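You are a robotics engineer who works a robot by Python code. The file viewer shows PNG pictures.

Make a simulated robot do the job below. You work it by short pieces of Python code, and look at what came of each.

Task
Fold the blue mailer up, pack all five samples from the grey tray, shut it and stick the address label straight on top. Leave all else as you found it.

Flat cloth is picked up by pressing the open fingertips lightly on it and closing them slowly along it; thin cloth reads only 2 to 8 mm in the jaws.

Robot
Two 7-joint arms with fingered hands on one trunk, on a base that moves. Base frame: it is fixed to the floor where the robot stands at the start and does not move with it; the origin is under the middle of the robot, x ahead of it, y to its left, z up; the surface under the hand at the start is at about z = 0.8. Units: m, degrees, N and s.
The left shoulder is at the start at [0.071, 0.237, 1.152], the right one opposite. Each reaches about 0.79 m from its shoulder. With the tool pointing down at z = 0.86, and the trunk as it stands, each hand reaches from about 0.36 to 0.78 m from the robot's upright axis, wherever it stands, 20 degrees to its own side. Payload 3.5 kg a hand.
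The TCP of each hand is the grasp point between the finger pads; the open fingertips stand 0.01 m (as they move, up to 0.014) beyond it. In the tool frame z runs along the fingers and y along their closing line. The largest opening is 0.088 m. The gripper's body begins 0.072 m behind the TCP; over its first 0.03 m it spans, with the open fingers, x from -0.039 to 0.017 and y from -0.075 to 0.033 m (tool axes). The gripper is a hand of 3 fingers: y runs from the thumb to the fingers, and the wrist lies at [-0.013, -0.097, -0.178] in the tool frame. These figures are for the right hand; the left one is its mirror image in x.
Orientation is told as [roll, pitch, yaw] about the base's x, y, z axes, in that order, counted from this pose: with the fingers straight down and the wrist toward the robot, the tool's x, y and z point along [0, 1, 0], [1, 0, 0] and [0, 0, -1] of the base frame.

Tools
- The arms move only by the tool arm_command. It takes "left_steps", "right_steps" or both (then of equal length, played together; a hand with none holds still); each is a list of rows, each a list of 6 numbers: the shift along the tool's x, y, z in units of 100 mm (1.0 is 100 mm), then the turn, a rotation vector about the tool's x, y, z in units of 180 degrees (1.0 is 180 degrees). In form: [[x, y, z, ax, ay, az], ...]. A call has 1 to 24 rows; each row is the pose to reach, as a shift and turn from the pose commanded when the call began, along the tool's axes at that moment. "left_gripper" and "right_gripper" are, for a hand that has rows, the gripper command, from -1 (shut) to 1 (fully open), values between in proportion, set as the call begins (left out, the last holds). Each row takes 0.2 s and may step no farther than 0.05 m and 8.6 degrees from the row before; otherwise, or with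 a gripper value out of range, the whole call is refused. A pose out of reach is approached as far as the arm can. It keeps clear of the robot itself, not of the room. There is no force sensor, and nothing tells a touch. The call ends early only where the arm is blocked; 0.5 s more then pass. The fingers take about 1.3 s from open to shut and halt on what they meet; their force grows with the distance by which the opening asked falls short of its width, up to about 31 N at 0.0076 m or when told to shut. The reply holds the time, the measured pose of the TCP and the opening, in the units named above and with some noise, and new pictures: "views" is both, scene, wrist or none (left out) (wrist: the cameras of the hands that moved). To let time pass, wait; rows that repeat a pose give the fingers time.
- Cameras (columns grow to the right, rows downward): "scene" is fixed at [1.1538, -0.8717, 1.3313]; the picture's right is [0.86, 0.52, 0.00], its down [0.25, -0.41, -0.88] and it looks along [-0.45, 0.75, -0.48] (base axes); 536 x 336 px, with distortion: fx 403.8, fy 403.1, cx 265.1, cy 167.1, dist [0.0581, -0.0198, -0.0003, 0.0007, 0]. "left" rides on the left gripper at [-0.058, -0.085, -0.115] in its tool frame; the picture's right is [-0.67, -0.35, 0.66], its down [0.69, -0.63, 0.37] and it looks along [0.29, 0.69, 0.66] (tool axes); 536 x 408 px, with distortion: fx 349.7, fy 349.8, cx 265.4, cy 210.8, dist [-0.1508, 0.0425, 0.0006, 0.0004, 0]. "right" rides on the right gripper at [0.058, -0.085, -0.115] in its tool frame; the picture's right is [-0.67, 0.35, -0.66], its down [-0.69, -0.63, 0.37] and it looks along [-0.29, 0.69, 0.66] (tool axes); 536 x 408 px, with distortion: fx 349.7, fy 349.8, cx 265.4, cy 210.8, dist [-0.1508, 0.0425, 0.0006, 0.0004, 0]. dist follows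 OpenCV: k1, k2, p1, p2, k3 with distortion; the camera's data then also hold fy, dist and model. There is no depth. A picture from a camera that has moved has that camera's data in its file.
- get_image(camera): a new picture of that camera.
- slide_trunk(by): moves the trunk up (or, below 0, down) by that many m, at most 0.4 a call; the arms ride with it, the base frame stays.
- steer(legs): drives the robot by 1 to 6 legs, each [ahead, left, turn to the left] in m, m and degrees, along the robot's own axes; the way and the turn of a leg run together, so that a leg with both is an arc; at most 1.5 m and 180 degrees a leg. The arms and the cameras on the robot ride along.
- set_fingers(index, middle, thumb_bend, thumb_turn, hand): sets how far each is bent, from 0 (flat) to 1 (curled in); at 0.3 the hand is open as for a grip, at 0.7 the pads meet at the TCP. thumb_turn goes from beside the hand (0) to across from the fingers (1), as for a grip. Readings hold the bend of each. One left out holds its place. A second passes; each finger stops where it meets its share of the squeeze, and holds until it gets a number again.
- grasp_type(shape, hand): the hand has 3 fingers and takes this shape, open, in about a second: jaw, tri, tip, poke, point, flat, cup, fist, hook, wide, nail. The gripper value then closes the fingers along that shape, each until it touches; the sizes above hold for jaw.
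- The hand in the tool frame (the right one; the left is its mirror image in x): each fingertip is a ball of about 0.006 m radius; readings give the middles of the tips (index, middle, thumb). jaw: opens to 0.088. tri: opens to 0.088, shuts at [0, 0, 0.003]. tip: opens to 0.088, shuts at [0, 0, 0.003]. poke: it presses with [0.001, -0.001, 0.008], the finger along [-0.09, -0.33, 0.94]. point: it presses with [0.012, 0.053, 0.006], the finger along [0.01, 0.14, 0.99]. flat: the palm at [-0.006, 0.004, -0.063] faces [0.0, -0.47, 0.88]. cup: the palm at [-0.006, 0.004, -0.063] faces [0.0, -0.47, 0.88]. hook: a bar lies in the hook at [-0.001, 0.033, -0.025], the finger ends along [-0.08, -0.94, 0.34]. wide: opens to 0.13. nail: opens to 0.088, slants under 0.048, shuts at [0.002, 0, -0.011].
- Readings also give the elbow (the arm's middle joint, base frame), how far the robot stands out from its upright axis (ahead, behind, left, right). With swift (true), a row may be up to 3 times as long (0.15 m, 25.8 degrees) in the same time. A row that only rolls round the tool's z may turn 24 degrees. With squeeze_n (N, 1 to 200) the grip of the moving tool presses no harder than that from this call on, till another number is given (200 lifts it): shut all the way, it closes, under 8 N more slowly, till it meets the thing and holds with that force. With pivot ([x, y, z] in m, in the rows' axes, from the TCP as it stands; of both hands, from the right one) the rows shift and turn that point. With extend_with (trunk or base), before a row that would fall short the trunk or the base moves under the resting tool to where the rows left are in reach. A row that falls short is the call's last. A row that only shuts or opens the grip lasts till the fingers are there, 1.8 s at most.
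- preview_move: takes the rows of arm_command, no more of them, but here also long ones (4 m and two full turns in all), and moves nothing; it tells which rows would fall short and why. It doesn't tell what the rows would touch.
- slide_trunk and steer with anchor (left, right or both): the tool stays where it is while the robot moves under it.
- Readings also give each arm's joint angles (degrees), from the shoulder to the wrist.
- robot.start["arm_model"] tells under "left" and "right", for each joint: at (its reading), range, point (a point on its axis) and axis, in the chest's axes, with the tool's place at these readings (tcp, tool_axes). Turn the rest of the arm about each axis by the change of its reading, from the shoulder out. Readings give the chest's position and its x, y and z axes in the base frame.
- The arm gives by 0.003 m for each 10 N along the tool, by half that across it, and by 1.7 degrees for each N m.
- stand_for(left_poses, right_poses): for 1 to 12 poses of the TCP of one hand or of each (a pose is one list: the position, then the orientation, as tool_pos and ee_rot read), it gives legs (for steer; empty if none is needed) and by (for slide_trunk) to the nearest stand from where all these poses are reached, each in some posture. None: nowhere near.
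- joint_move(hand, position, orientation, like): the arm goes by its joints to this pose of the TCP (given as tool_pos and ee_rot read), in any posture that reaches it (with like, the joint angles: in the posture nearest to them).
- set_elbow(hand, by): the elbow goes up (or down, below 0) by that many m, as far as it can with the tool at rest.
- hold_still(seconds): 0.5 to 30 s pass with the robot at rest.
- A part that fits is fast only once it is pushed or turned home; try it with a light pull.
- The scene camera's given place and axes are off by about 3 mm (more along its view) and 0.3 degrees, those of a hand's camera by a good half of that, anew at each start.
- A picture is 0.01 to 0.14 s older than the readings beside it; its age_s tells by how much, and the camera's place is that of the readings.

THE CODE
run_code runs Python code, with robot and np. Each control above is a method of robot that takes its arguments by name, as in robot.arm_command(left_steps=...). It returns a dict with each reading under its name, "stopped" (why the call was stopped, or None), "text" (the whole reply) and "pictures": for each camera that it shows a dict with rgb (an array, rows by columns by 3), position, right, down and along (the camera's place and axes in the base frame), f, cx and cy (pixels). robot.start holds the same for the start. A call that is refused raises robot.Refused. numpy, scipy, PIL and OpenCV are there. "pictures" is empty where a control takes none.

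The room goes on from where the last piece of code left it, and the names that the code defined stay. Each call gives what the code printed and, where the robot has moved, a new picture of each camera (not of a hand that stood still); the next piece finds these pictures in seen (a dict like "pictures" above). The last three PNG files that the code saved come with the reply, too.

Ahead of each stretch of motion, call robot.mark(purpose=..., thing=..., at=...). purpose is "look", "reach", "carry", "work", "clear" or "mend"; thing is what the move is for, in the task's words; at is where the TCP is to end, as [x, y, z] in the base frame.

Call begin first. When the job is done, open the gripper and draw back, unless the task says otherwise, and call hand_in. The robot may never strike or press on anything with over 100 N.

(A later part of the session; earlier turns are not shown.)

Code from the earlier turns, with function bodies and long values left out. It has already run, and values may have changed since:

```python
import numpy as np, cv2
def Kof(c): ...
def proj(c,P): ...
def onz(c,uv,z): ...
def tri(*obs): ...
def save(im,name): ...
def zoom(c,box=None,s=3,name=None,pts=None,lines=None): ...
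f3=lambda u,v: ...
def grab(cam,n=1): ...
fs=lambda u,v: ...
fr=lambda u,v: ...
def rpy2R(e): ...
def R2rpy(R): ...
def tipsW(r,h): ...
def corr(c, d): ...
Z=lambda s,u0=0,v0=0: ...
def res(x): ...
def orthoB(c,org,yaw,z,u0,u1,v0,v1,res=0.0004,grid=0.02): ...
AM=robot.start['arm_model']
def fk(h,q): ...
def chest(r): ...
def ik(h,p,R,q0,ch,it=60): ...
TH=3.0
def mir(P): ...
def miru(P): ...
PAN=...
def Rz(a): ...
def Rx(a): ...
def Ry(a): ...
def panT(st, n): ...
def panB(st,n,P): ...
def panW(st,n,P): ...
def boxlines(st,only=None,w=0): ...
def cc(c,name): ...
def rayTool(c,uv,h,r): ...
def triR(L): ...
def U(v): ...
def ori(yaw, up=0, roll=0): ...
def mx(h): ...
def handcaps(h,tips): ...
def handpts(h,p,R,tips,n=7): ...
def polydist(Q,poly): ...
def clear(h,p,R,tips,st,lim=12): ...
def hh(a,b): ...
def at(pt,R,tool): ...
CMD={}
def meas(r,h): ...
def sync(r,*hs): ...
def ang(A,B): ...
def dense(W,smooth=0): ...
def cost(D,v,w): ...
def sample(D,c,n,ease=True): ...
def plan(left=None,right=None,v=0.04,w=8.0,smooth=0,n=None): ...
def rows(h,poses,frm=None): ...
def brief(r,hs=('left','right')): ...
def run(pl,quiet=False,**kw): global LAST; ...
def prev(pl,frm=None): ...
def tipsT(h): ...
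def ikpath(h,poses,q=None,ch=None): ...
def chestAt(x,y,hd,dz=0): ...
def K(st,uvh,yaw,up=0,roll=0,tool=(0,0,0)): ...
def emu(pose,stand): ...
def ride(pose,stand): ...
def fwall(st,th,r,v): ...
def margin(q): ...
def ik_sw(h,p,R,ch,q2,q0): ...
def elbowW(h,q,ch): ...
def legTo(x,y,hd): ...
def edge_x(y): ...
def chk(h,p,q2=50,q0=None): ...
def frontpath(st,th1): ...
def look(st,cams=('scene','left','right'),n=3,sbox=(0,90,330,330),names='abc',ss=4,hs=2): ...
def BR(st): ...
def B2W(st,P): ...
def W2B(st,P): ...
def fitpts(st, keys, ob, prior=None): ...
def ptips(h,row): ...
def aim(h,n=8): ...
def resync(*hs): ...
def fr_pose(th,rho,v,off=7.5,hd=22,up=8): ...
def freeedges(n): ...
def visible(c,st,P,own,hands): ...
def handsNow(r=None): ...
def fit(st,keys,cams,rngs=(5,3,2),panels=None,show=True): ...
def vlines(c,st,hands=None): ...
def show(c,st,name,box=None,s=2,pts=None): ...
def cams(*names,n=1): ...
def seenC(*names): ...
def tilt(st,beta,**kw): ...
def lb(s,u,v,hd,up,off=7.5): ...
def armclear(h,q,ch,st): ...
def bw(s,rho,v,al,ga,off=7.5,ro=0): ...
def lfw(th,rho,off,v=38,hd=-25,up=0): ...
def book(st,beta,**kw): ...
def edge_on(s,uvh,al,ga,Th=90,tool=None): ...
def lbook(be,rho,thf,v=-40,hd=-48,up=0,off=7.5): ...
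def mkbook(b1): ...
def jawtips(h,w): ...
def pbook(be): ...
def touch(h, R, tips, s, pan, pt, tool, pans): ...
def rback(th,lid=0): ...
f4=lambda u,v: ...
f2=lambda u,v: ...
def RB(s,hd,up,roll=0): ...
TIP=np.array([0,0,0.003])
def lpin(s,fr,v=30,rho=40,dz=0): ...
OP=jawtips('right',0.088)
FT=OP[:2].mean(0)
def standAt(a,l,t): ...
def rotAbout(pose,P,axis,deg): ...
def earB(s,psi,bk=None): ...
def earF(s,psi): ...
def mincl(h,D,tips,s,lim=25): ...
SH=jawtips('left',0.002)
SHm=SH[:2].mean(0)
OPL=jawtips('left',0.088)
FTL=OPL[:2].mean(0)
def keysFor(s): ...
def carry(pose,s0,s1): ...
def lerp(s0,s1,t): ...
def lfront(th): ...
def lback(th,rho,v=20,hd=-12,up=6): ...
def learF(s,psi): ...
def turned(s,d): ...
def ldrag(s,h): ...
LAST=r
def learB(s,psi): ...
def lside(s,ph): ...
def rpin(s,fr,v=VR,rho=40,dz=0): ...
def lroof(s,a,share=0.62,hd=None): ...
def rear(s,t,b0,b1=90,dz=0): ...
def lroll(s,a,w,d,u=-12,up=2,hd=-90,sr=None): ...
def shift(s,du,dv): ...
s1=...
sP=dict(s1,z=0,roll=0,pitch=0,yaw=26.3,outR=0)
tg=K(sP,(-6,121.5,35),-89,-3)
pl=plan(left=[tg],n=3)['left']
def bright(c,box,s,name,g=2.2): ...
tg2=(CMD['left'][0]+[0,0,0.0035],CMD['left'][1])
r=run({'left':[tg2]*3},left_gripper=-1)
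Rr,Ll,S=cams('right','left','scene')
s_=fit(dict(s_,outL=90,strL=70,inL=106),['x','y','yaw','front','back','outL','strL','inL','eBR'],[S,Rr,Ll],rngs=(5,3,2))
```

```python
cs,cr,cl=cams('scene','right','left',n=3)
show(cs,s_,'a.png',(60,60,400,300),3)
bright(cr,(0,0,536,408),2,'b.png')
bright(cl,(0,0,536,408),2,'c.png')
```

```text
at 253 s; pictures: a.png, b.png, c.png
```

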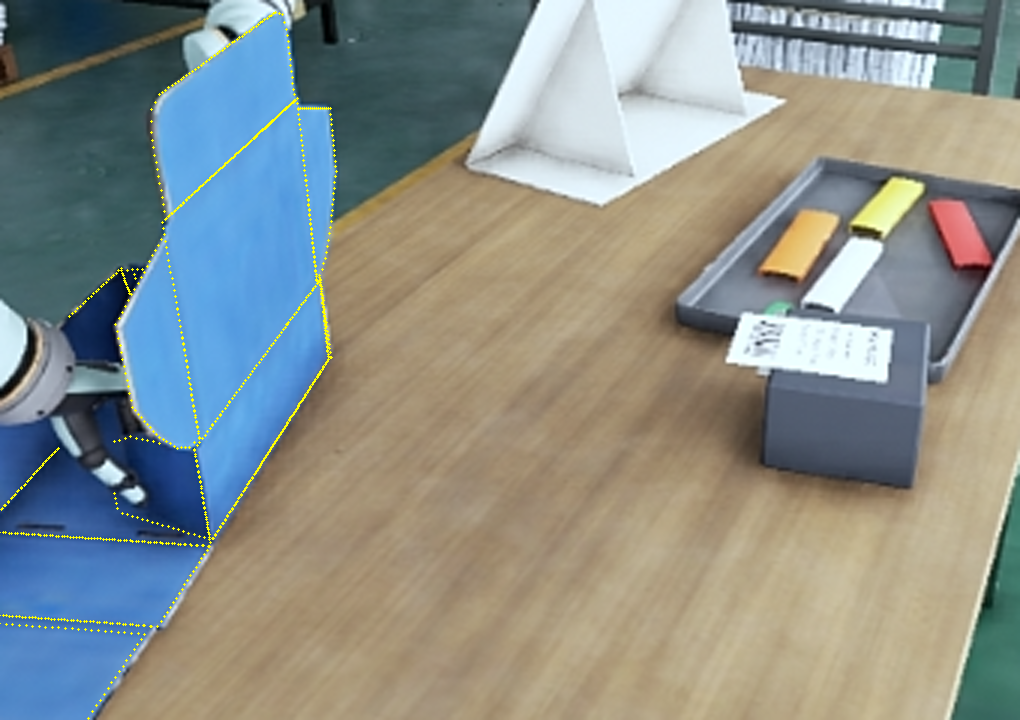

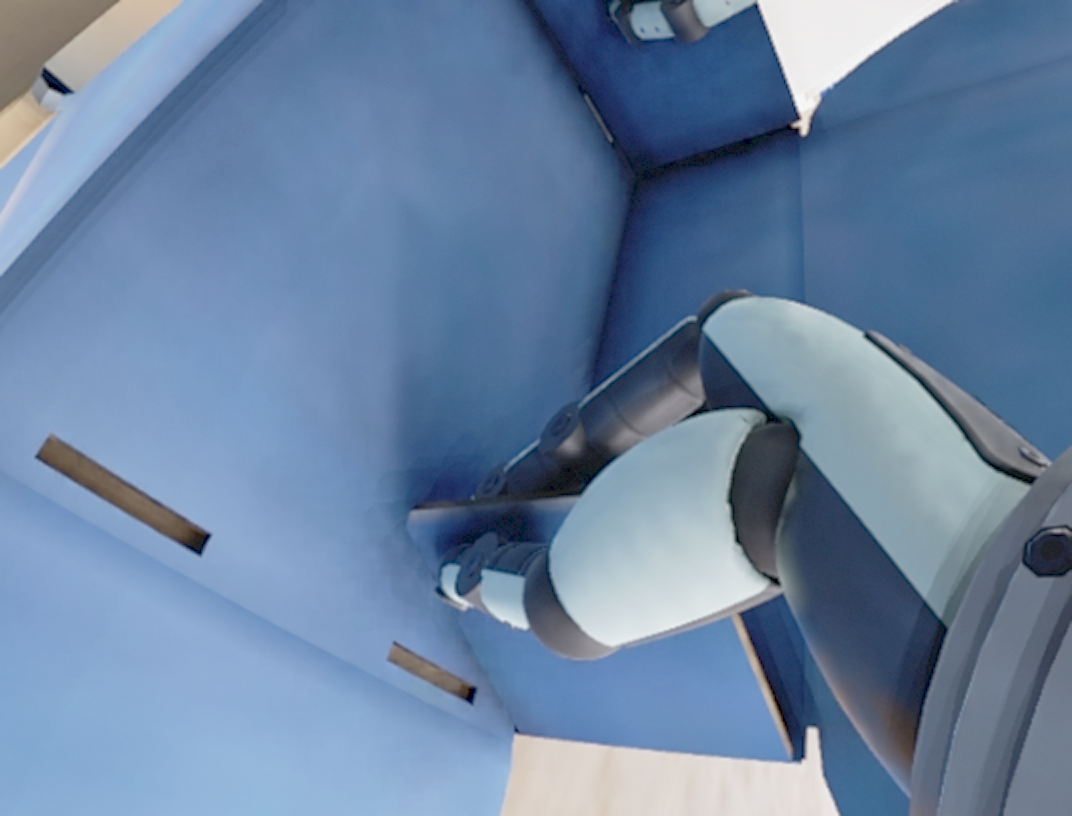

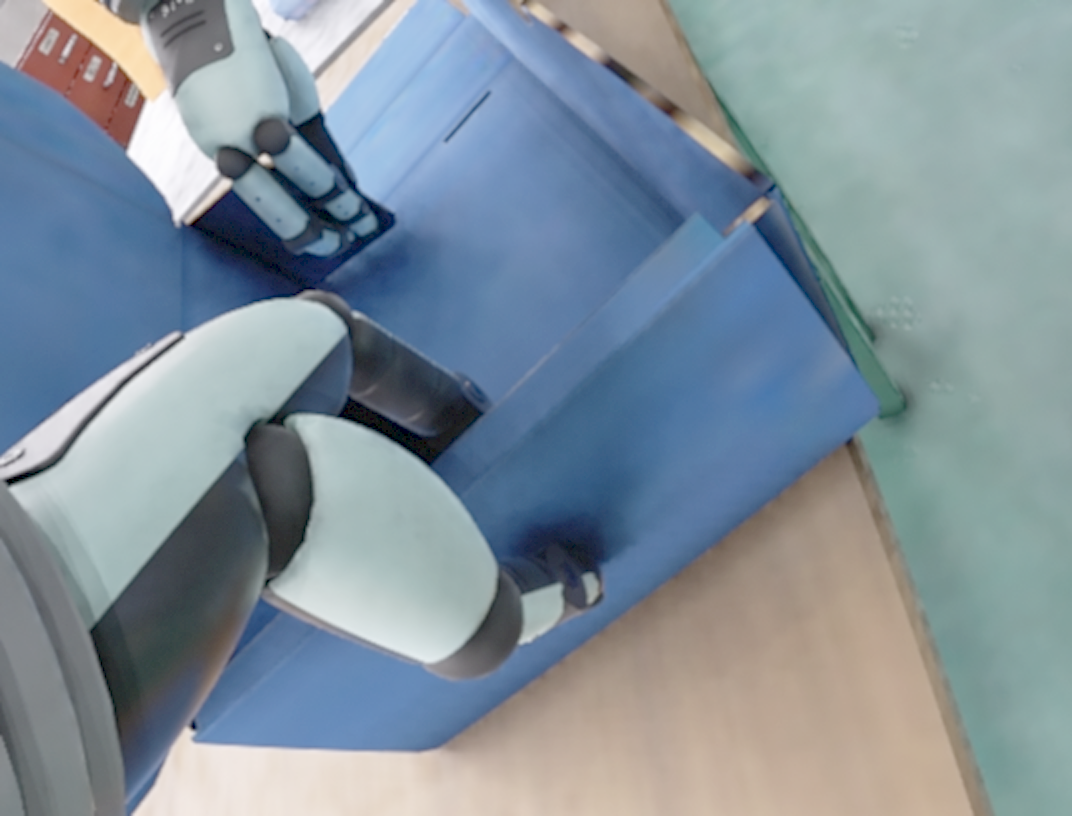

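```python
p,R=CMD['left']; print(W2B(s_,p), W2B(s_,meas(LAST,'left')[0]))
ax=BR(s_)[:,0]
cand=[rotAbout((p,R),p,ax,d) for d in (7,-7)]
for c in cand: print((BR(s_).T@c[1][:,1]).round(2))
tgt=min(cand,key=lambda c:c[1][2,1]); tgt=(tgt[0]+[0,0,-0.008],tgt[1])
pl=plan(left=[tgt],n=4); print(prev(pl))
robot.mark(purpose='work',thing='left side wall of the mailer',at=[float(x) for x in tgt[0]])
r=run(pl)
print(tipsT('left'))
cr,cl=cams('right','left',n=3)
bright(cr,(230,0,430,130),5,'b.png')
bright(cl,(0,0,536,408),2,'c.png')
```

```text
[ -9.927  123.4568  39.6931] [ -8.1374 122.8407  38.0837]
[ 0.05 -0.98 -0.18]
[ 0.05 -1.    0.06]
every row is in reach
left fingertips at the last pose, as now bent (base frame): [[0.412, -0.283, 0.83], [0.424, -0.277, 0.83], [0.409, -0.267, 0.833]]
  > left joints allow a turn about the tool's z of: [360.0, -30.0]
left t 254.7 [ 0.4141 -0.2748  0.8373] [  0.3   9.8 -62.2] err mm [ 4.1 -1.   5. ] deg 0.5 w 0.01 q [  72   43  -72   98 -119   66  151]
[[-0.0053  0.007   0.0007]
 [ 0.0098  0.0096  0.0014]
 [ 0.0014 -0.008   0.0003]]
at 255 s; pictures: scene, left, b.png, c.png
```

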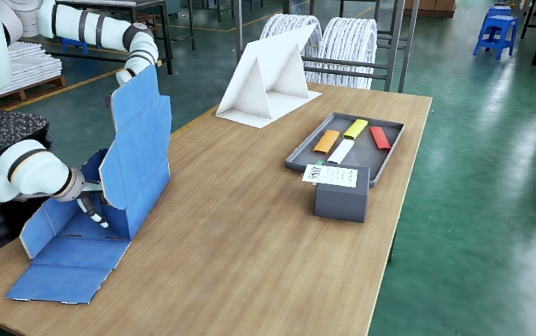

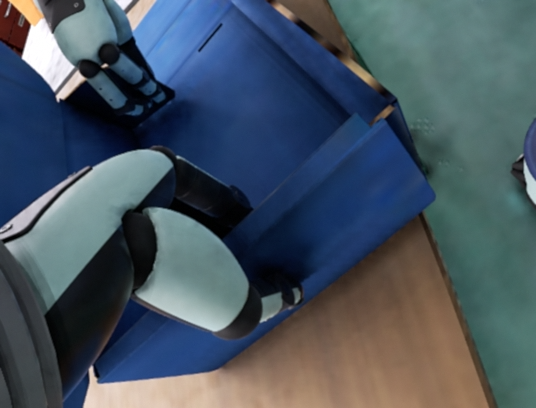

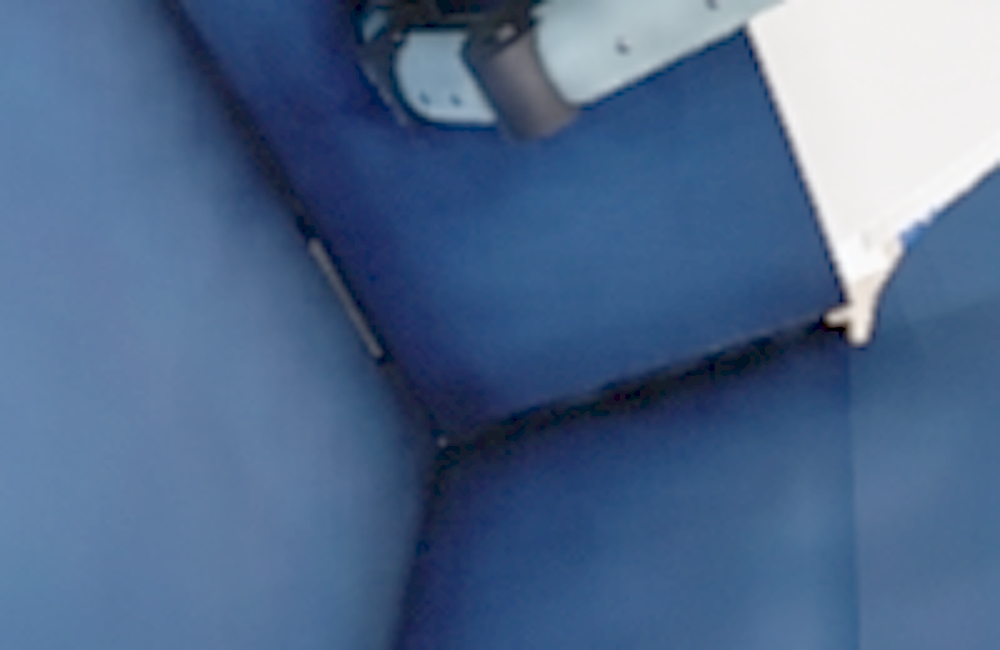

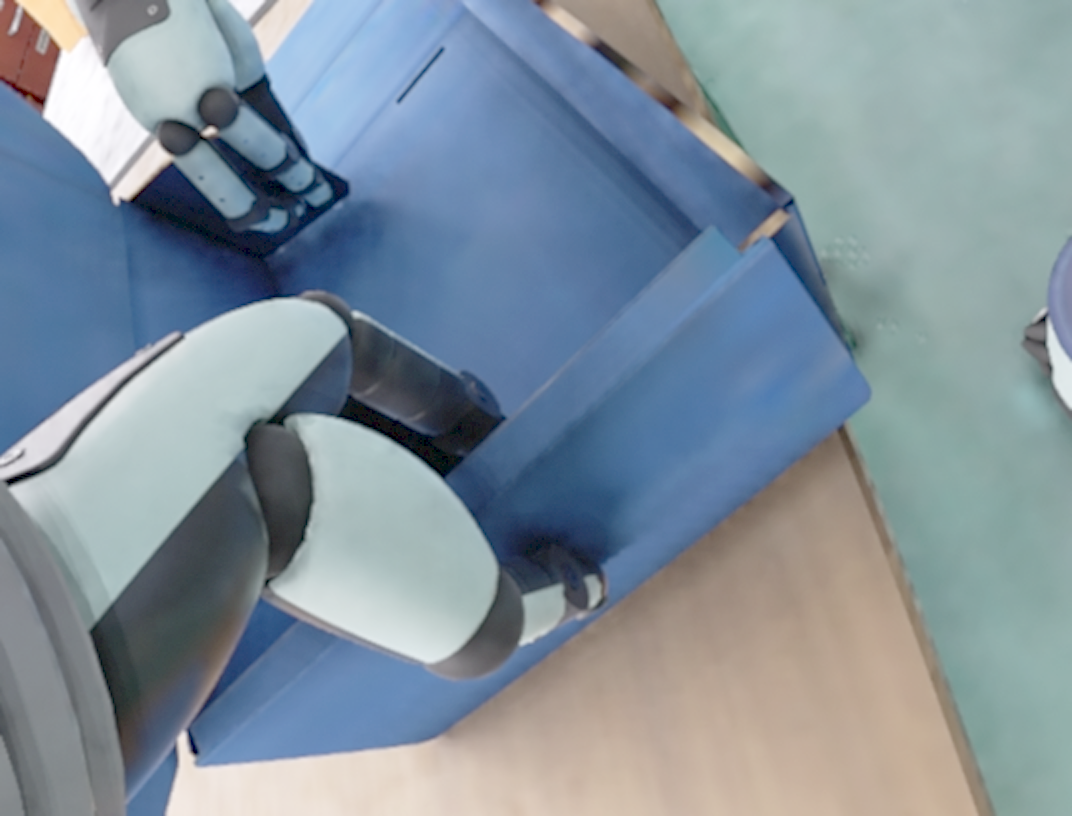

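```python
cs,cr,cl=cams('scene','right','left',n=6)
s1=fit(s_,['x','y','yaw','front','back','outL','strL','inL','eBR'],[cs,cr,cl])
bright(cr,(275,30,335,100),12,'a.png')
show(cr,s1,'b.png',(230,0,430,130),5)
show(cl,s1,'c.png',(60,60,460,400),3)
for h_ in (0,1.5,4.5):
    print(h_,proj(cr,B2W(s1,[(28,117,h_),(55,117,h_)])).round(1))
print(W2B(s1,cr['position']),W2B(s1,cl['position']))
```

```text
{'x': (0.4703, 0.5), 'y': (-0.3824, 0.5), 'yaw': (24.4, 0.1), 'front': (84.5, 0.5), 'back': (88.3, 0.2), 'outL': (90.8, 0.8), 'strL': (69.5, 6.8), 'inL': (105.8, 5.3), 'eBR': (105.4, 1.2)} n 270 med 0.42
0 [[286.2  47.7]
 [301.3  72.8]]
1.5 [[287.7  47. ]
 [302.7  72.2]]
4.5 [[290.7  45.6]
 [305.7  71. ]]
[ -80.9017 -157.3902  119.5016] [-72.3469 181.9822 166.3969]
at 255 s; pictures: a.png, b.png, c.png
```

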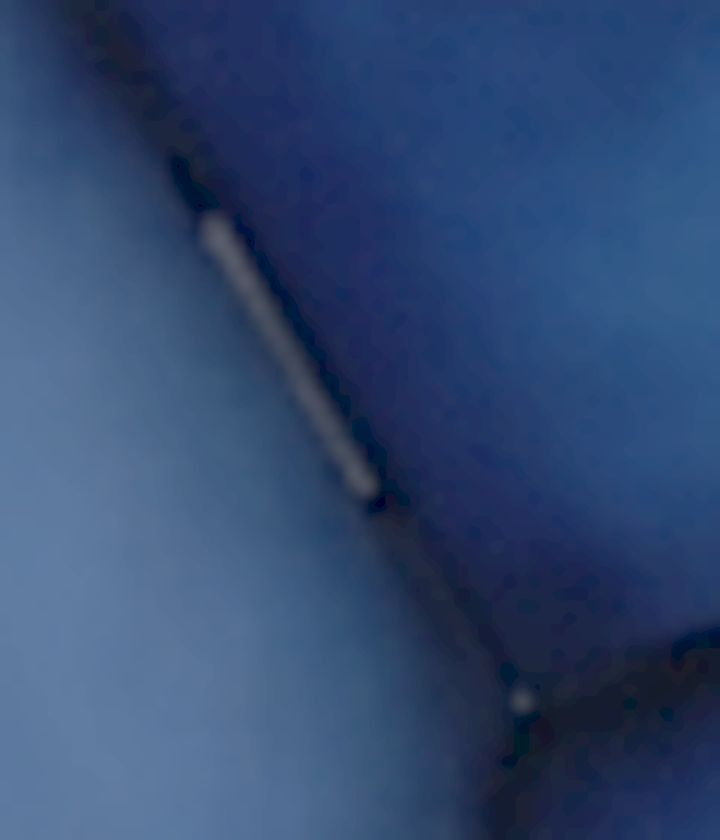

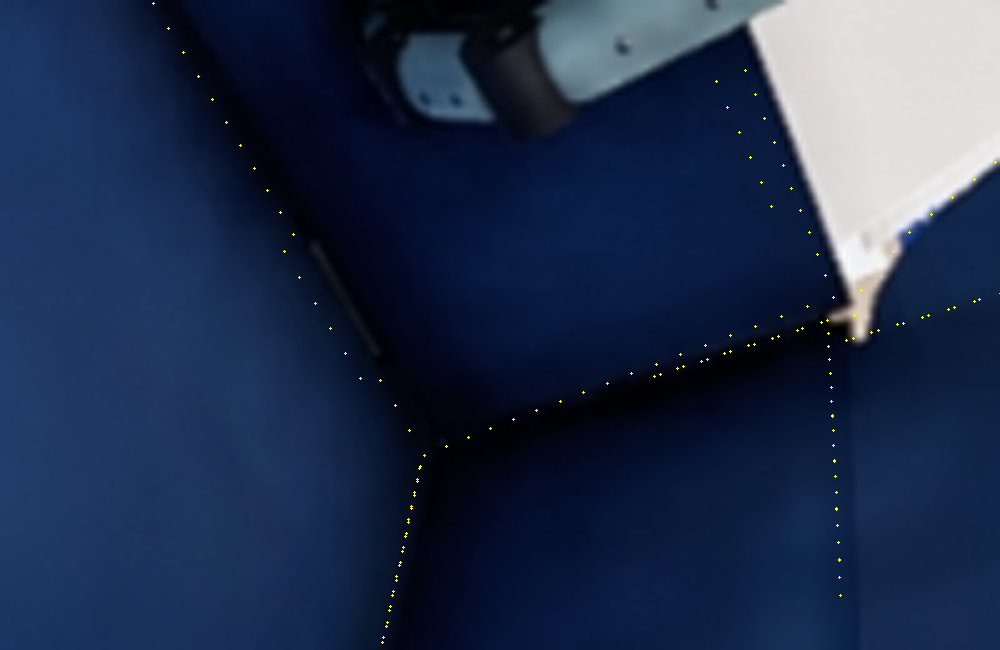

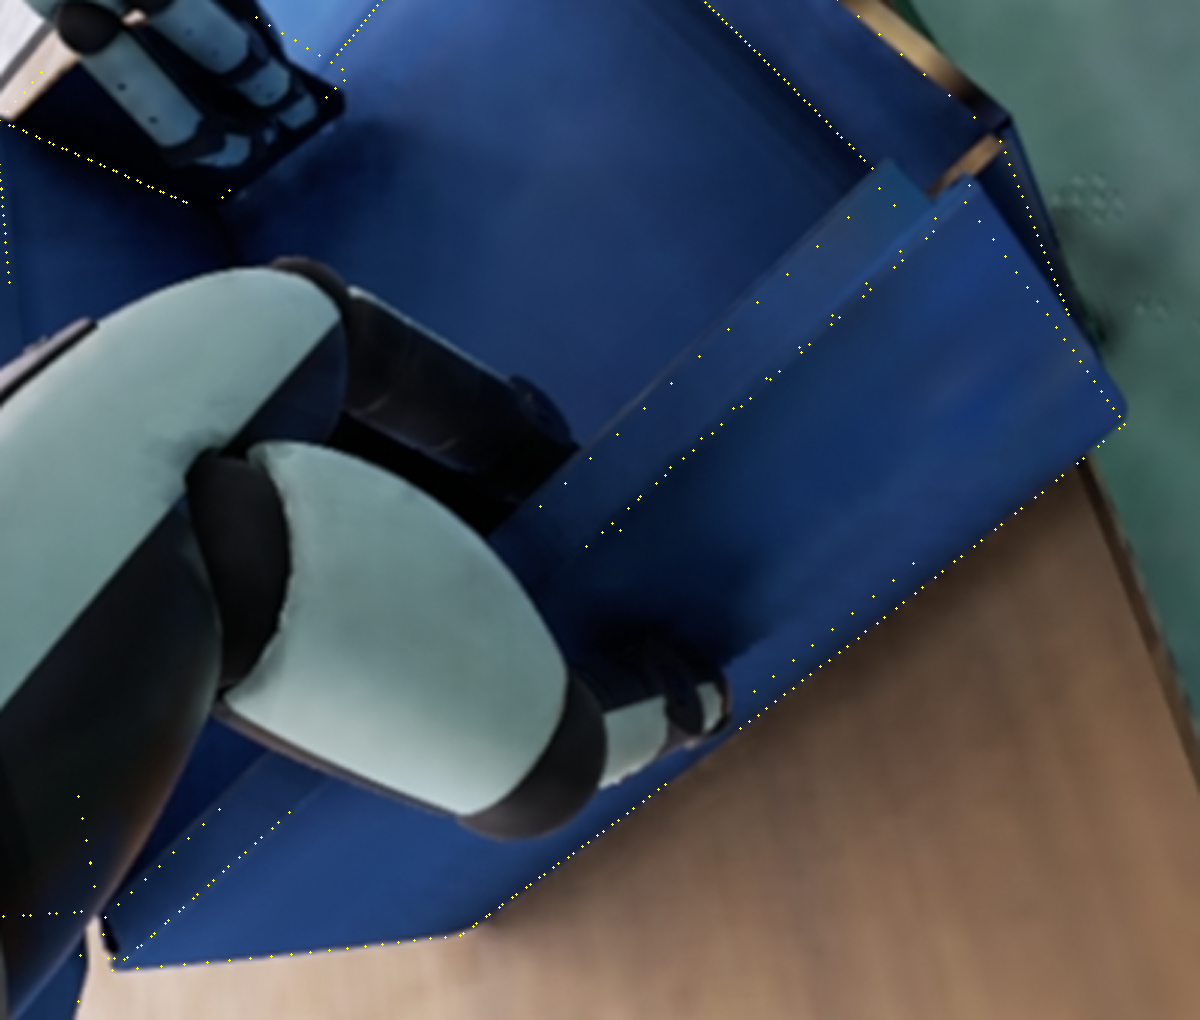

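```python
s_=dict(s1); cr0,cl0=cr,cl
p,R=CMD['left']
robot.mark(purpose='clear',thing='left side wall of the mailer',at=[float(x) for x in p+[0,0,0.005]])
pl={'left':[(p+[0,0,0.002],R),(p+[0,0,0.004],R),(p+[0,0,0.005],R),(p+[0,0,0.005],R)]}
r=run(pl,left_gripper=2*0.028/0.088-1)
print(tipsT('left'))
cr,cl=cams('right','left',n=4)
bright(cr,(230,0,430,130),5,'b.png')
bright(cl,(0,0,536,408),2,'c.png')
bright(cr,(275,30,335,100),12,'a.png')
```

```text
> left joints allow a turn about the tool's z of: [350.0, -30.0]
left t 256.7 [ 0.4113 -0.2738  0.8365] [  0.2  10.1 -62.3] err mm [ 1.3 -0.  -0.8] deg 0.4 w 0.0293 q [  72   44  -72   98 -119   66  151]
[[-0.0052  0.0202  0.0031]
 [ 0.0106  0.0206  0.0029]
 [ 0.0001 -0.0206  0.0024]]
at 257 s; pictures: scene, left, b.png, c.png, a.png
```

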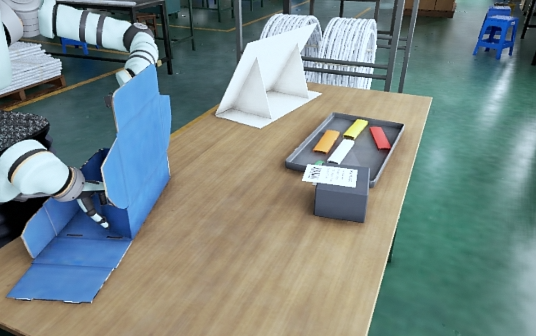

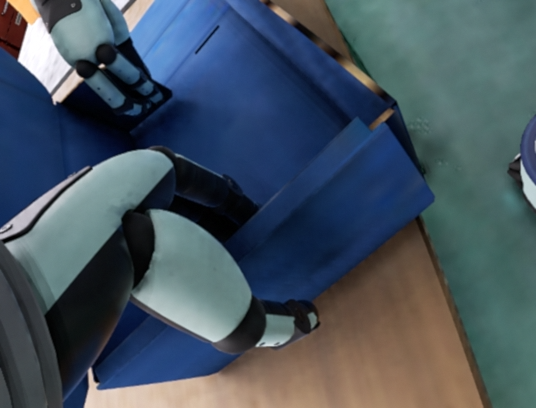

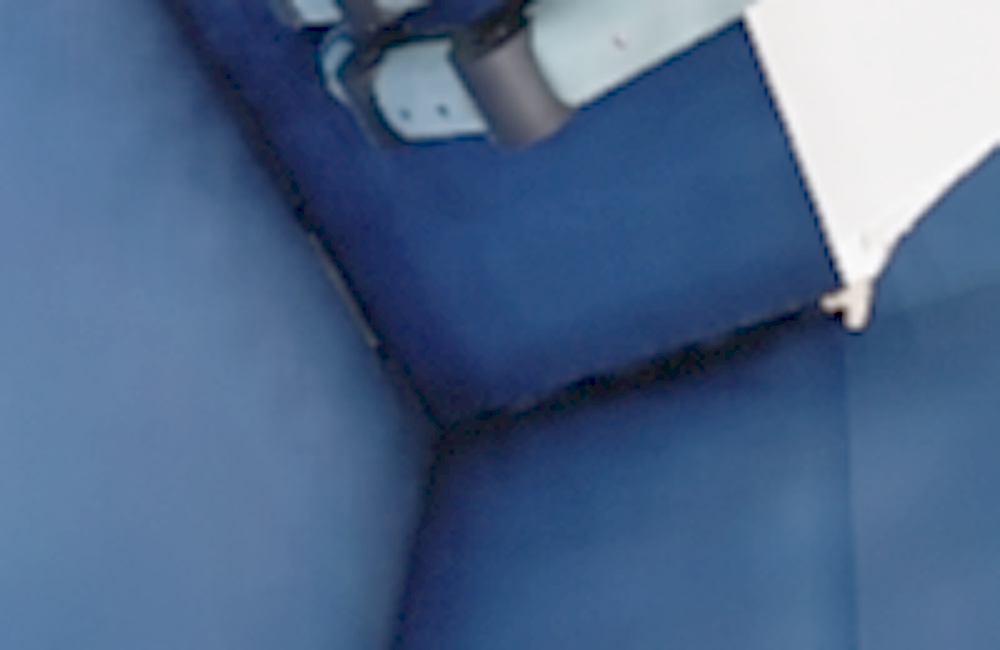

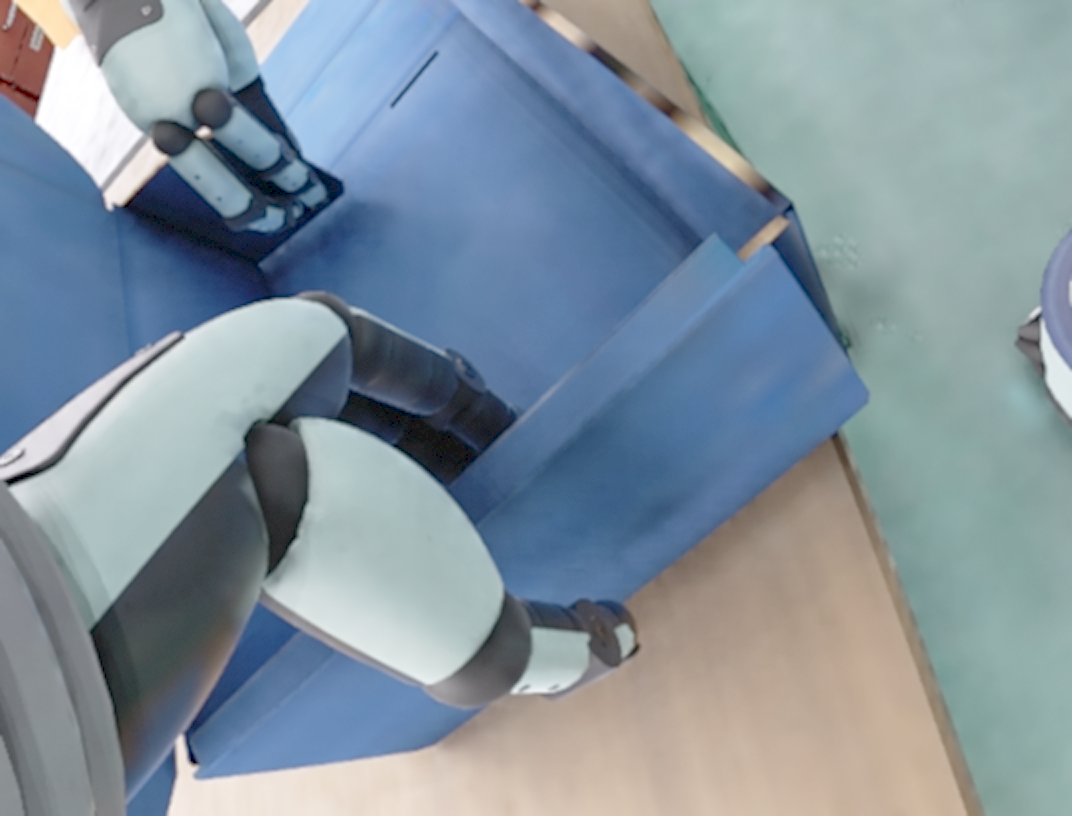

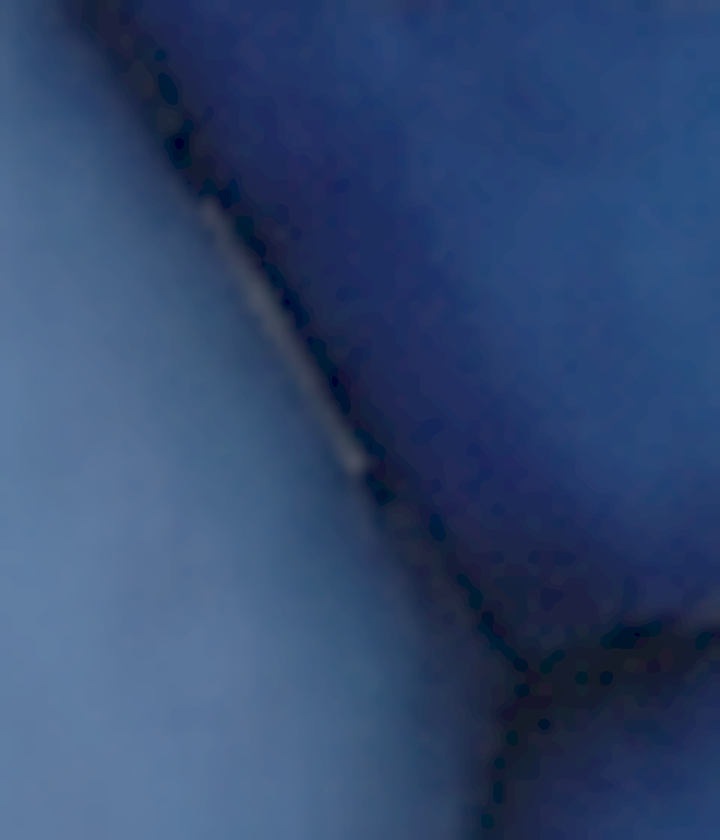

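```python
print(np.array(AM['left']['range']).T, np.array(AM['right']['range']).T)
s_=fit(s_,['x','y','yaw','front','back','outL','eBR'],cams('scene','right','left',n=3))
s_.update(strL=88,inL=92)
print(edge_x(-0.33),edge_x(-0.6))
def edged(P): P=np.asarray(P); return (P[...,0]-edge_x(P[...,1]))*0.9946*1000
for yaw,y,dc in((-19,-0.33,128),(-15,-0.36,112),(-19,-0.38,128)):
    sT=dict(s_,yaw=yaw,y=y,x=edge_x(y)+dc/994.6)
    print(yaw,round(sT['x'],4),y,'edge d',edged(B2W(sT,[(-48,-264,0),(-79,-125,0),(-25,-114,0),(40,-245,0),(-74,-284,0),(74,-284,0)])).round())
    P=[carry(CMD['left'],s_,lerp(s_,sT,t)) for t in np.linspace(0.1,1,10)]
    print(prev({'left':P}))
    print([(q.round().astype(int).tolist(),round(e,4)) for q,e in ikpath('left',P)][-1])
print(SH,SHm,OP,FT,OPL,FTL,TIP)
```

```text
[[ -66.  -23. -147.    2. -164. -164. -172.]
 [ 170.  147.  147.  144.  164.  164.  172.]] [[ -66.  -23. -147.    2. -164. -164. -172.]
 [ 170.  147.  147.  144.  164.  164.  172.]]
{'x': (0.4699, 0.4), 'y': (-0.3801, 0.4), 'yaw': (24.9, 0.1), 'front': (84.4, 0.4), 'back': (88.4, 0.2), 'outL': (89.9, 0.7), 'eBR': (108.5, 0.9)} n 278 med 0.42
0.36136273875797625 0.38940603425756487
-19 0.4901 -0.33 edge d [-27.   4.  57.  61. -59.  75.]
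every row is in reach
left fingertips at the last pose, as now bent (base frame): [[0.511, -0.228, 0.83], [0.526, -0.232, 0.83], [0.527, -0.191, 0.838]]
([87, 19, -84, 29, -86, 95, 49], np.float64(0.0001))
-15 0.4771 -0.36 edge d [-27.  -6.  48.  62. -59.  80.]
every row is in reach
left fingertips at the last pose, as now bent (base frame): [[0.492, -0.257, 0.83], [0.506, -0.26, 0.83], [0.505, -0.219, 0.838]]
([85, 26, -81, 50, -88, 85, 69], np.float64(0.0))
-19 0.4953 -0.38 edge d [-27.   4.  57.  61. -59.  75.]
every row is in reach
left fingertips at the last pose, as now bent (base frame): [[0.517, -0.278, 0.83], [0.531, -0.282, 0.83], [0.533, -0.241, 0.838]]
([88, 12, -83, 24, -87, 94, 52], np.float64(0.0002))
m[i])
    return out
    Ds={h:dense([CMD[h]]+
[[-0.005  0.007  0.003]
 [ 0.009  0.007  0.003]
 [-0.    -0.008  0.003]] [0.002 0.007 0.003] [[ 0.005  0.05   0.003]
 [-0.009  0.05   0.003]
 [ 0.    -0.051  0.003]] [-0.002  0.05   0.003] [[-0.005  0.05   0.003]
 [ 0.009  0.05   0.003]
 [-0.    -0.051  0.003]] [0.002 0.05  0.003] [0.    0.    0.003]
at 257 s; pictures: scene
```

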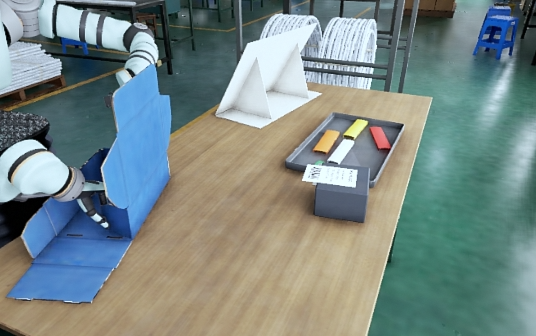

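```python
sT=dict(s_,yaw=-17.,y=-0.35,x=edge_x(-0.35)+0.1207,eBR=63,back=85,front=84.5,pitch=0,roll=0,z=0)
print('edge d',edged(B2W(sT,[(-48,-264,0),(-79,-125,0),(-25,-114,0),(40,-245,0),(-74,-284,0),(74,-284,0)])).round())
def earAng(h,pose,T,s,e):
    for psi in np.arange(135,-1,-1.):
        c=clear(h,*pose,T,dict(s,**{e:psi}),500)[e]
        if c[0]<0.1: return psi+1,c[1]
def wallMax(h,pose,T,s):
    for ph in np.arange(0,91,2.):
        c=clear(h,*pose,T,dict(s,outR=ph),500); d=min(c[k] for k in('outR','strR','inR'))
        if d[0]<0.5: return ph,d[1]
    return 90,d
TE=jawtips('left',0.038)
for v in(-114,-110,-106):
  for up,roll in((0,0),(0,-6),(0,6),(8,0)):
    pose=K(sT,(0.5,v,7.5),0,up,roll,TIP)
    print(v,up,roll,earAng('left',pose,TE,sT,'eFR'),earAng('left',pose,TE,sT,'eBR'),wallMax('left',pose,TE,sT),{k:x for k,x in clear('left',*pose,TE,dict(sT,eFR=134,eBR=134),10).items() if k not in('eFR','eBR','outR','table')})
```

```text
edge d [-27.  -1.  53.  61. -59.  78.]
-114 0 0 (np.float64(108.0), 't1') (np.float64(128.0), 'm1') (np.float64(62.0), 'cam') {'base': (-0.8, 't2')}
-114 0 -6 (np.float64(113.0), 't1') (np.float64(132.0), 'm1') (np.float64(68.0), 'cam') {'base': (-0.9, 'm3')}
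-114 0 6 (np.float64(108.0), 't2') (np.float64(124.0), 'm1') (np.float64(56.0), 'cam') {'base': (-0.8, 't2')}
-114 8 0 (np.float64(111.0), 't1') (np.float64(124.0), 'm1') (np.float64(82.0), 'ring') {'base': (-4.4, 't2')}
-110 0 0 (np.float64(112.0), 't1') (np.float64(133.0), 'm1') (np.float64(62.0), 'cam') {'base': (-0.8, 't2')}
-110 0 -6 (np.float64(116.0), 't1') (np.float64(136.0), 'm1') (np.float64(68.0), 'cam') {'base': (-0.9, 'm3')}
-110 0 6 (np.float64(112.0), 't2') (np.float64(129.0), 'm1') (np.float64(56.0), 'cam') {'base': (-0.8, 't2')}
-110 8 0 (np.float64(115.0), 't1') (np.float64(128.0), 'm1') (np.float64(84.0), 'ring') {'base': (-4.4, 't2')}
-106 0 0 (np.float64(116.0), 't1') (np.float64(136.0), 'm1') (np.float64(64.0), 'cam') {'base': (-0.8, 't2')}
-106 0 -6 (np.float64(120.0), 't1') (np.float64(136.0), 'm1') (np.float64(70.0), 'cam') {'base': (-0.9, 'm3')}
-106 0 6 (np.float64(116.0), 't2') (np.float64(133.0), 'm1') (np.float64(58.0), 'cam') {'base': (-0.8, 't2')}
-106 8 0 (np.float64(119.0), 't1') (np.float64(132.0), 'm1') (np.float64(86.0), 'ring') {'base': (-4.4, 't2')}
at 257 s; pictures: none, as the robot has not moved
```

```python
import itertools
def earAng(h,pose,T,s,e):
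    P,rad,nm=handpts(h,*pose,T); Q=W2B(s,P)
    for psi in np.arange(136,-1,-2.):
        Rp,t=panT(dict(s,**{e:psi}),e); F=(Q-t)@Rp; d=np.hypot(polydist(F[:,:2],PAN[e][3]),np.maximum(np.abs(F[:,2])-TH/2,0))-rad*1000
        if d.min()<0.1: return float(psi+1),nm[d.argmin()]
    return 0,None
res_=[]
for w,ut,vt,hd,up,roll in itertools.product((0.036,0.046),(-30,-38),(-114,-109),(-8,0),(8,14),(-8,-3,0)):
    T=jawtips('left',w); pose=K(sT,(ut,vt,7.5),hd,up,roll,T[2])
    a,b=earAng('left',pose,T,sT,'eFR'),earAng('left',pose,T,sT,'eBR')
    c=clear('left',*pose,T,dict(sT,outR=88,eFR=136,eBR=136),500); d=min(c[k] for k in('outR','strR','inR'))
    res_.append((w,ut,vt,hd,up,roll,a,b,d,c['front'],W2B(sT,pose[0]+T[1]@pose[1].T).round().tolist()))
for x in sorted([x for x in res_ if x[8][0]>-1],key=lambda x:x[6][0]+x[7][0])[:16]: print(x)
```

```text
(0.036, -30, -114, 0, 8, -8, (121.0, 't1'), (125.0, 'm1'), (0.5, 't1'), (16.8, 'ring'), [19.0, -104.0, 13.0])
(0.036, -38, -109, 0, 8, -3, (125.0, 't1'), (121.0, 'm1'), (1.4, 't1'), (19.9, 'ring'), [11.0, -100.0, 14.0])
(0.036, -30, -114, 0, 14, -8, (125.0, 't1'), (123.0, 'm1'), (0.4, 't1'), (12.2, 'ring'), [18.0, -103.0, 18.0])
(0.036, -30, -109, 0, 14, -3, (125.0, 't1'), (123.0, 'm1'), (1.2, 't1'), (14.3, 'ring'), [18.0, -99.0, 19.0])
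(0.036, -38, -114, 0, 8, -8, (127.0, 't1'), (121.0, 'm1'), (0.5, 't1'), (17.7, 'ring'), [11.0, -104.0, 13.0])
(0.046, -30, -109, 0, 14, -3, (121.0, 't1'), (127.0, 'm1'), (1.3, 't1'), (14.3, 'ring'), [27.0, -99.0, 21.0])
(0.046, -38, -114, 0, 8, -8, (123.0, 't1'), (125.0, 'm1'), (0.6, 't1'), (17.8, 'ring'), [20.0, -104.0, 14.0])
(0.046, -38, -109, 0, 8, -3, (123.0, 't1'), (125.0, 'm1'), (-0.2, 'ring'), (20.0, 'ring'), [20.0, -100.0, 15.0])
(0.046, -30, -114, 0, 8, -8, (119.0, 't1'), (131.0, 'm1'), (0.6, 't1'), (17.3, 'ring'), [28.0, -104.0, 14.0])
(0.046, -30, -114, 0, 14, -8, (123.0, 't1'), (127.0, 'm1'), (0.5, 't1'), (12.2, 'ring'), [27.0, -103.0, 20.0])
(0.046, -38, -109, 0, 14, -3, (127.0, 't1'), (123.0, 'm1'), (1.3, 't1'), (16.3, 'ring'), [19.0, -99.0, 21.0])
(0.036, -38, -114, 0, 14, -8, (133.0, 't1'), (119.0, 'm1'), (0.4, 't1'), (14.9, 'ring'), [10.0, -103.0, 18.0])
(0.036, -38, -109, 0, 14, -3, (133.0, 't1'), (119.0, 'm1'), (1.2, 't1'), (16.9, 't1'), [10.0, -99.0, 19.0])
(0.046, -38, -114, 0, 14, -8, (129.0, 't1'), (123.0, 'm1'), (0.5, 't1'), (14.3, 'ring'), [19.0, -103.0, 20.0])
(0.036, -30, -109, -8, 14, -8, (133.0, 't1'), (121.0, 'm1'), (-0.5, 'i2'), (11.0, 'ring'), [19.0, -105.0, 18.0])
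(0.036, -30, -109, 0, 8, -8, (125.0, 't1'), (129.0, 'm1'), (5.5, 't1'), (16.8, 'ring'), [19.0, -99.0, 13.0])
at 257 s; pictures: none, as the robot has not moved
```

```python
def earAng2(h,pose,T,s,e,only):
    P,rad,nm=handpts(h,*pose,T); Q=W2B(s,P); m=np.array([n[0] in only and len(n)==2 for n in nm])
    def D(psi):
        Rp,t=panT(dict(s,**{e:psi}),e); F=(Q-t)@Rp; return np.hypot(polydist(F[:,:2],PAN[e][3]),np.maximum(np.abs(F[:,2])-TH/2,0))-rad*1000
    lo=0 if e=='eFR' else 60
    for psi in np.arange(136,lo-1,-1.):
        d=D(psi)
        if d[m].min()<0.1: break
    i=np.where(m)[0][d[m].argmin()]; j=np.where(~m)[0][d[~m].argmin()]
    return float(psi),(round(float(d[i]),1),nm[i]),(round(float(d[j]),1),nm[j])
TE=jawtips('left',0.040)
SW=[((-104,-172,28),-6,8,6),((-84,-174,28),-10,8,6),((-62,-174,27),-14,8,6),((-44,-168,25),-16,8,6),((-33,-156,22),-14,8,5),((-30,-138,18),-8,8,2),((-31,-122,14),-3,8,0),((-31,-114,11),-2,8,-2)]
def sweep(s): return [K(s,a,hd,up,ro,TE[2]) for a,hd,up,ro in SW]
RP=lambda s,h:K(s,(42,-250,h),80,14,0,TIP)
T20=jawtips('right',0.004)
for pose in sweep(sT):
    print(W2B(sT,pose[0]+TE[1]@pose[1].T).round(),earAng2('left',pose,TE,sT,'eFR','t'),earAng2('left',pose,TE,sT,'eBR','im'),hh(('left',*pose,TE),('right',*RP(sT,7.5),T20)),{k:x for k,x in clear('left',*pose,TE,sT,12).items() if k not in('eFR','eBR')})
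print(wallMax('left',K(sT,(-31,-114,7.5),-2,8,-2,TE[2]),TE,sT))
print(clear('right',*RP(sT,7.5),T20,sT,40))
for q,e in ikpath('left',sweep(sT),q=[40,10,-30,90,0,0,0]): print(q.round(),round(e,4))
```

```text
[ -51. -169.   36.] (0.0, (9.2, 't1'), (22.3, 'i3')) (60.0, (51.0, 'm1'), (85.9, 'palm2')) (77, 'i1', 'i1') {}
[ -31. -175.   36.] (10.0, (0.0, 't1'), (29.0, 'i3')) (60.0, (36.0, 'm2'), (70.5, 'palm2')) (58, 'i1', 'i1') {}
[  -9. -179.   35.] (29.0, (-0.8, 't1'), (26.3, 'i3')) (60.0, (21.3, 'm2'), (55.1, 'palm2')) (39, 'i1', 'i1') {}
[   9. -175.   33.] (47.0, (-0.1, 't2'), (28.6, 'i3')) (60.0, (10.2, 'm3'), (41.7, 'palm2')) (30, 'i2', 'i1') {}
[  20. -161.   30.] (62.0, (-0.8, 't2'), (28.8, 'm3')) (63.0, (-1.0, 'm3'), (30.5, 'palm2')) (37, 'i2', 'i1') {}
[  23. -137.   26.] (82.0, (-0.6, 't1'), (24.2, 'm3')) (83.0, (-0.0, 'm3'), (21.2, 'palm2')) (60, 'i1', 'i1') {'outR': (9.7, 't2')}
[  22. -116.   21.] (102.0, (-0.6, 't1'), (21.4, 'palm2')) (107.0, (-0.4, 'm1'), (19.8, 'palm2')) (82, 'i1', 'i1') {'base': (5.7, 't2'), 'outR': (6.2, 't2'), 'table': (8.7, 't2')}
[  22. -107.   18.] (113.0, (-0.6, 't1'), (19.7, 'palm2')) (119.0, (-0.4, 'm1'), (20.5, 'palm2')) (92, 'i1', 'i1') {'base': (2.7, 't2'), 'outR': (8.1, 't2'), 'table': (5.7, 't2')}
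(np.float64(80.0), 'i3')
{'outR': (29.9, 'm2'), 'strR': (24.2, 'm2'), 'inR': (-3.0, 't2'), 'table': (0.0, 't2')}
[ 20. -15. -51. 105.  11. -97.  42.] 0.0002
[ 26. -14. -49. 101.  17. -95.  41.] 0.0001
[ 33. -12. -48.  96.  22. -91.  40.] 0.0001
[ 37. -11. -47.  92.  25. -88.  38.] 0.0001
[ 39. -10. -46.  90.  26. -86.  40.] 0.0001
[ 39.  -9. -44.  90.  25. -86.  44.] 0.0
[ 37.  -8. -43.  91.  24. -86.  47.] 0.0
[ 37.  -6. -42.  92.  25. -85.  48.] 0.0
at 257 s; pictures: none, as the robot has not moved
```

```python
p,R=CMD['left']
print(W2B(s_,p),W2B(s_,CMD['right'][0]))
robot.mark(purpose='reach',thing='left side wall of the mailer',at=[float(x) for x in p])
r=run({'left':[(p,R)]},left_gripper=-1)
pr,Rr=CMD['right']; b0=W2B(s_,pr)
W=[(B2W(s_,b0+[-2,-12,1]),Rr),K(s_,(20,-128,45),80,4,-8),K(s_,(8,-146,100),80,10,0)]
T50=jawtips('right',0.05)
print(mincl('right',dense(W),T50,dict(s_,eBR=65),15))
pl=plan(right=W,v=0.022,smooth=8); print(len(pl['right']),prev(pl))
robot.mark(purpose='clear',thing='back right ear of the mailer',at=[float(x) for x in W[-1][0]])
pl['right']=[(B2W(s_,b0+[-1,-3,0]),Rr),(B2W(s_,b0+[-1,-6,0]),Rr)]+pl['right'][0:]
r=run(pl,right_gripper=2*0.05/0.088-1)
C=cams('scene','right','left',n=3)
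s1=fit(dict(s_,eBR=66,back=86),['x','y','yaw','front','back','eBR'],C,rngs=(8,5,3,2))
show(C[0],s1,'a.png',(0,50,230,320),3); show(C[1],s1,'b.png'); show(C[2],s1,'c.png')
```

```text
[ -9.4699 121.4299  36.6786] [ 25.7605 -96.7318  19.5525]
  > left joints allow a turn about the tool's z of: [350.0, -30.0]
left t 258.2 [ 0.4115 -0.2738  0.8366] [  0.2  10.1 -62.3] err mm [ 1.5 -0.  -0.7] deg 0.4 w 0.0071 q [  72   44  -72   98 -119   66  151]
{'base': (9.0, 'i3', 0), 'eBR': (-6.8, 't2', 12), 'outR': (9.2, 't2', 0), 'table': (12.2, 'i3', 0)}
6 every row is in reach
right fingertips at the last pose, as now bent (base frame): [[0.531, -0.508, 0.899], [0.546, -0.504, 0.9], [0.539, -0.517, 0.899]]
  > right joints allow a turn about the tool's z of: [170.0, -60.0]
right t 261.0 [ 0.5351 -0.5097  0.9037] [ -0.7 -10.  105.1] err mm [-2.9 -0.9  1.3] deg 0.7 w 0.0485 q [  44   31    1   82  124 -127  -20]
{'x': (0.4713, 0.3), 'y': (-0.3785, 0.3), 'yaw': (25.4, 0.1), 'front': (84.2, 0.3), 'back': (86.0, 0.1), 'eBR': (67.7, 1.1)} n 364 med 0.55
at 261 s; pictures: scene, right, left, a.png, b.png, c.png
```

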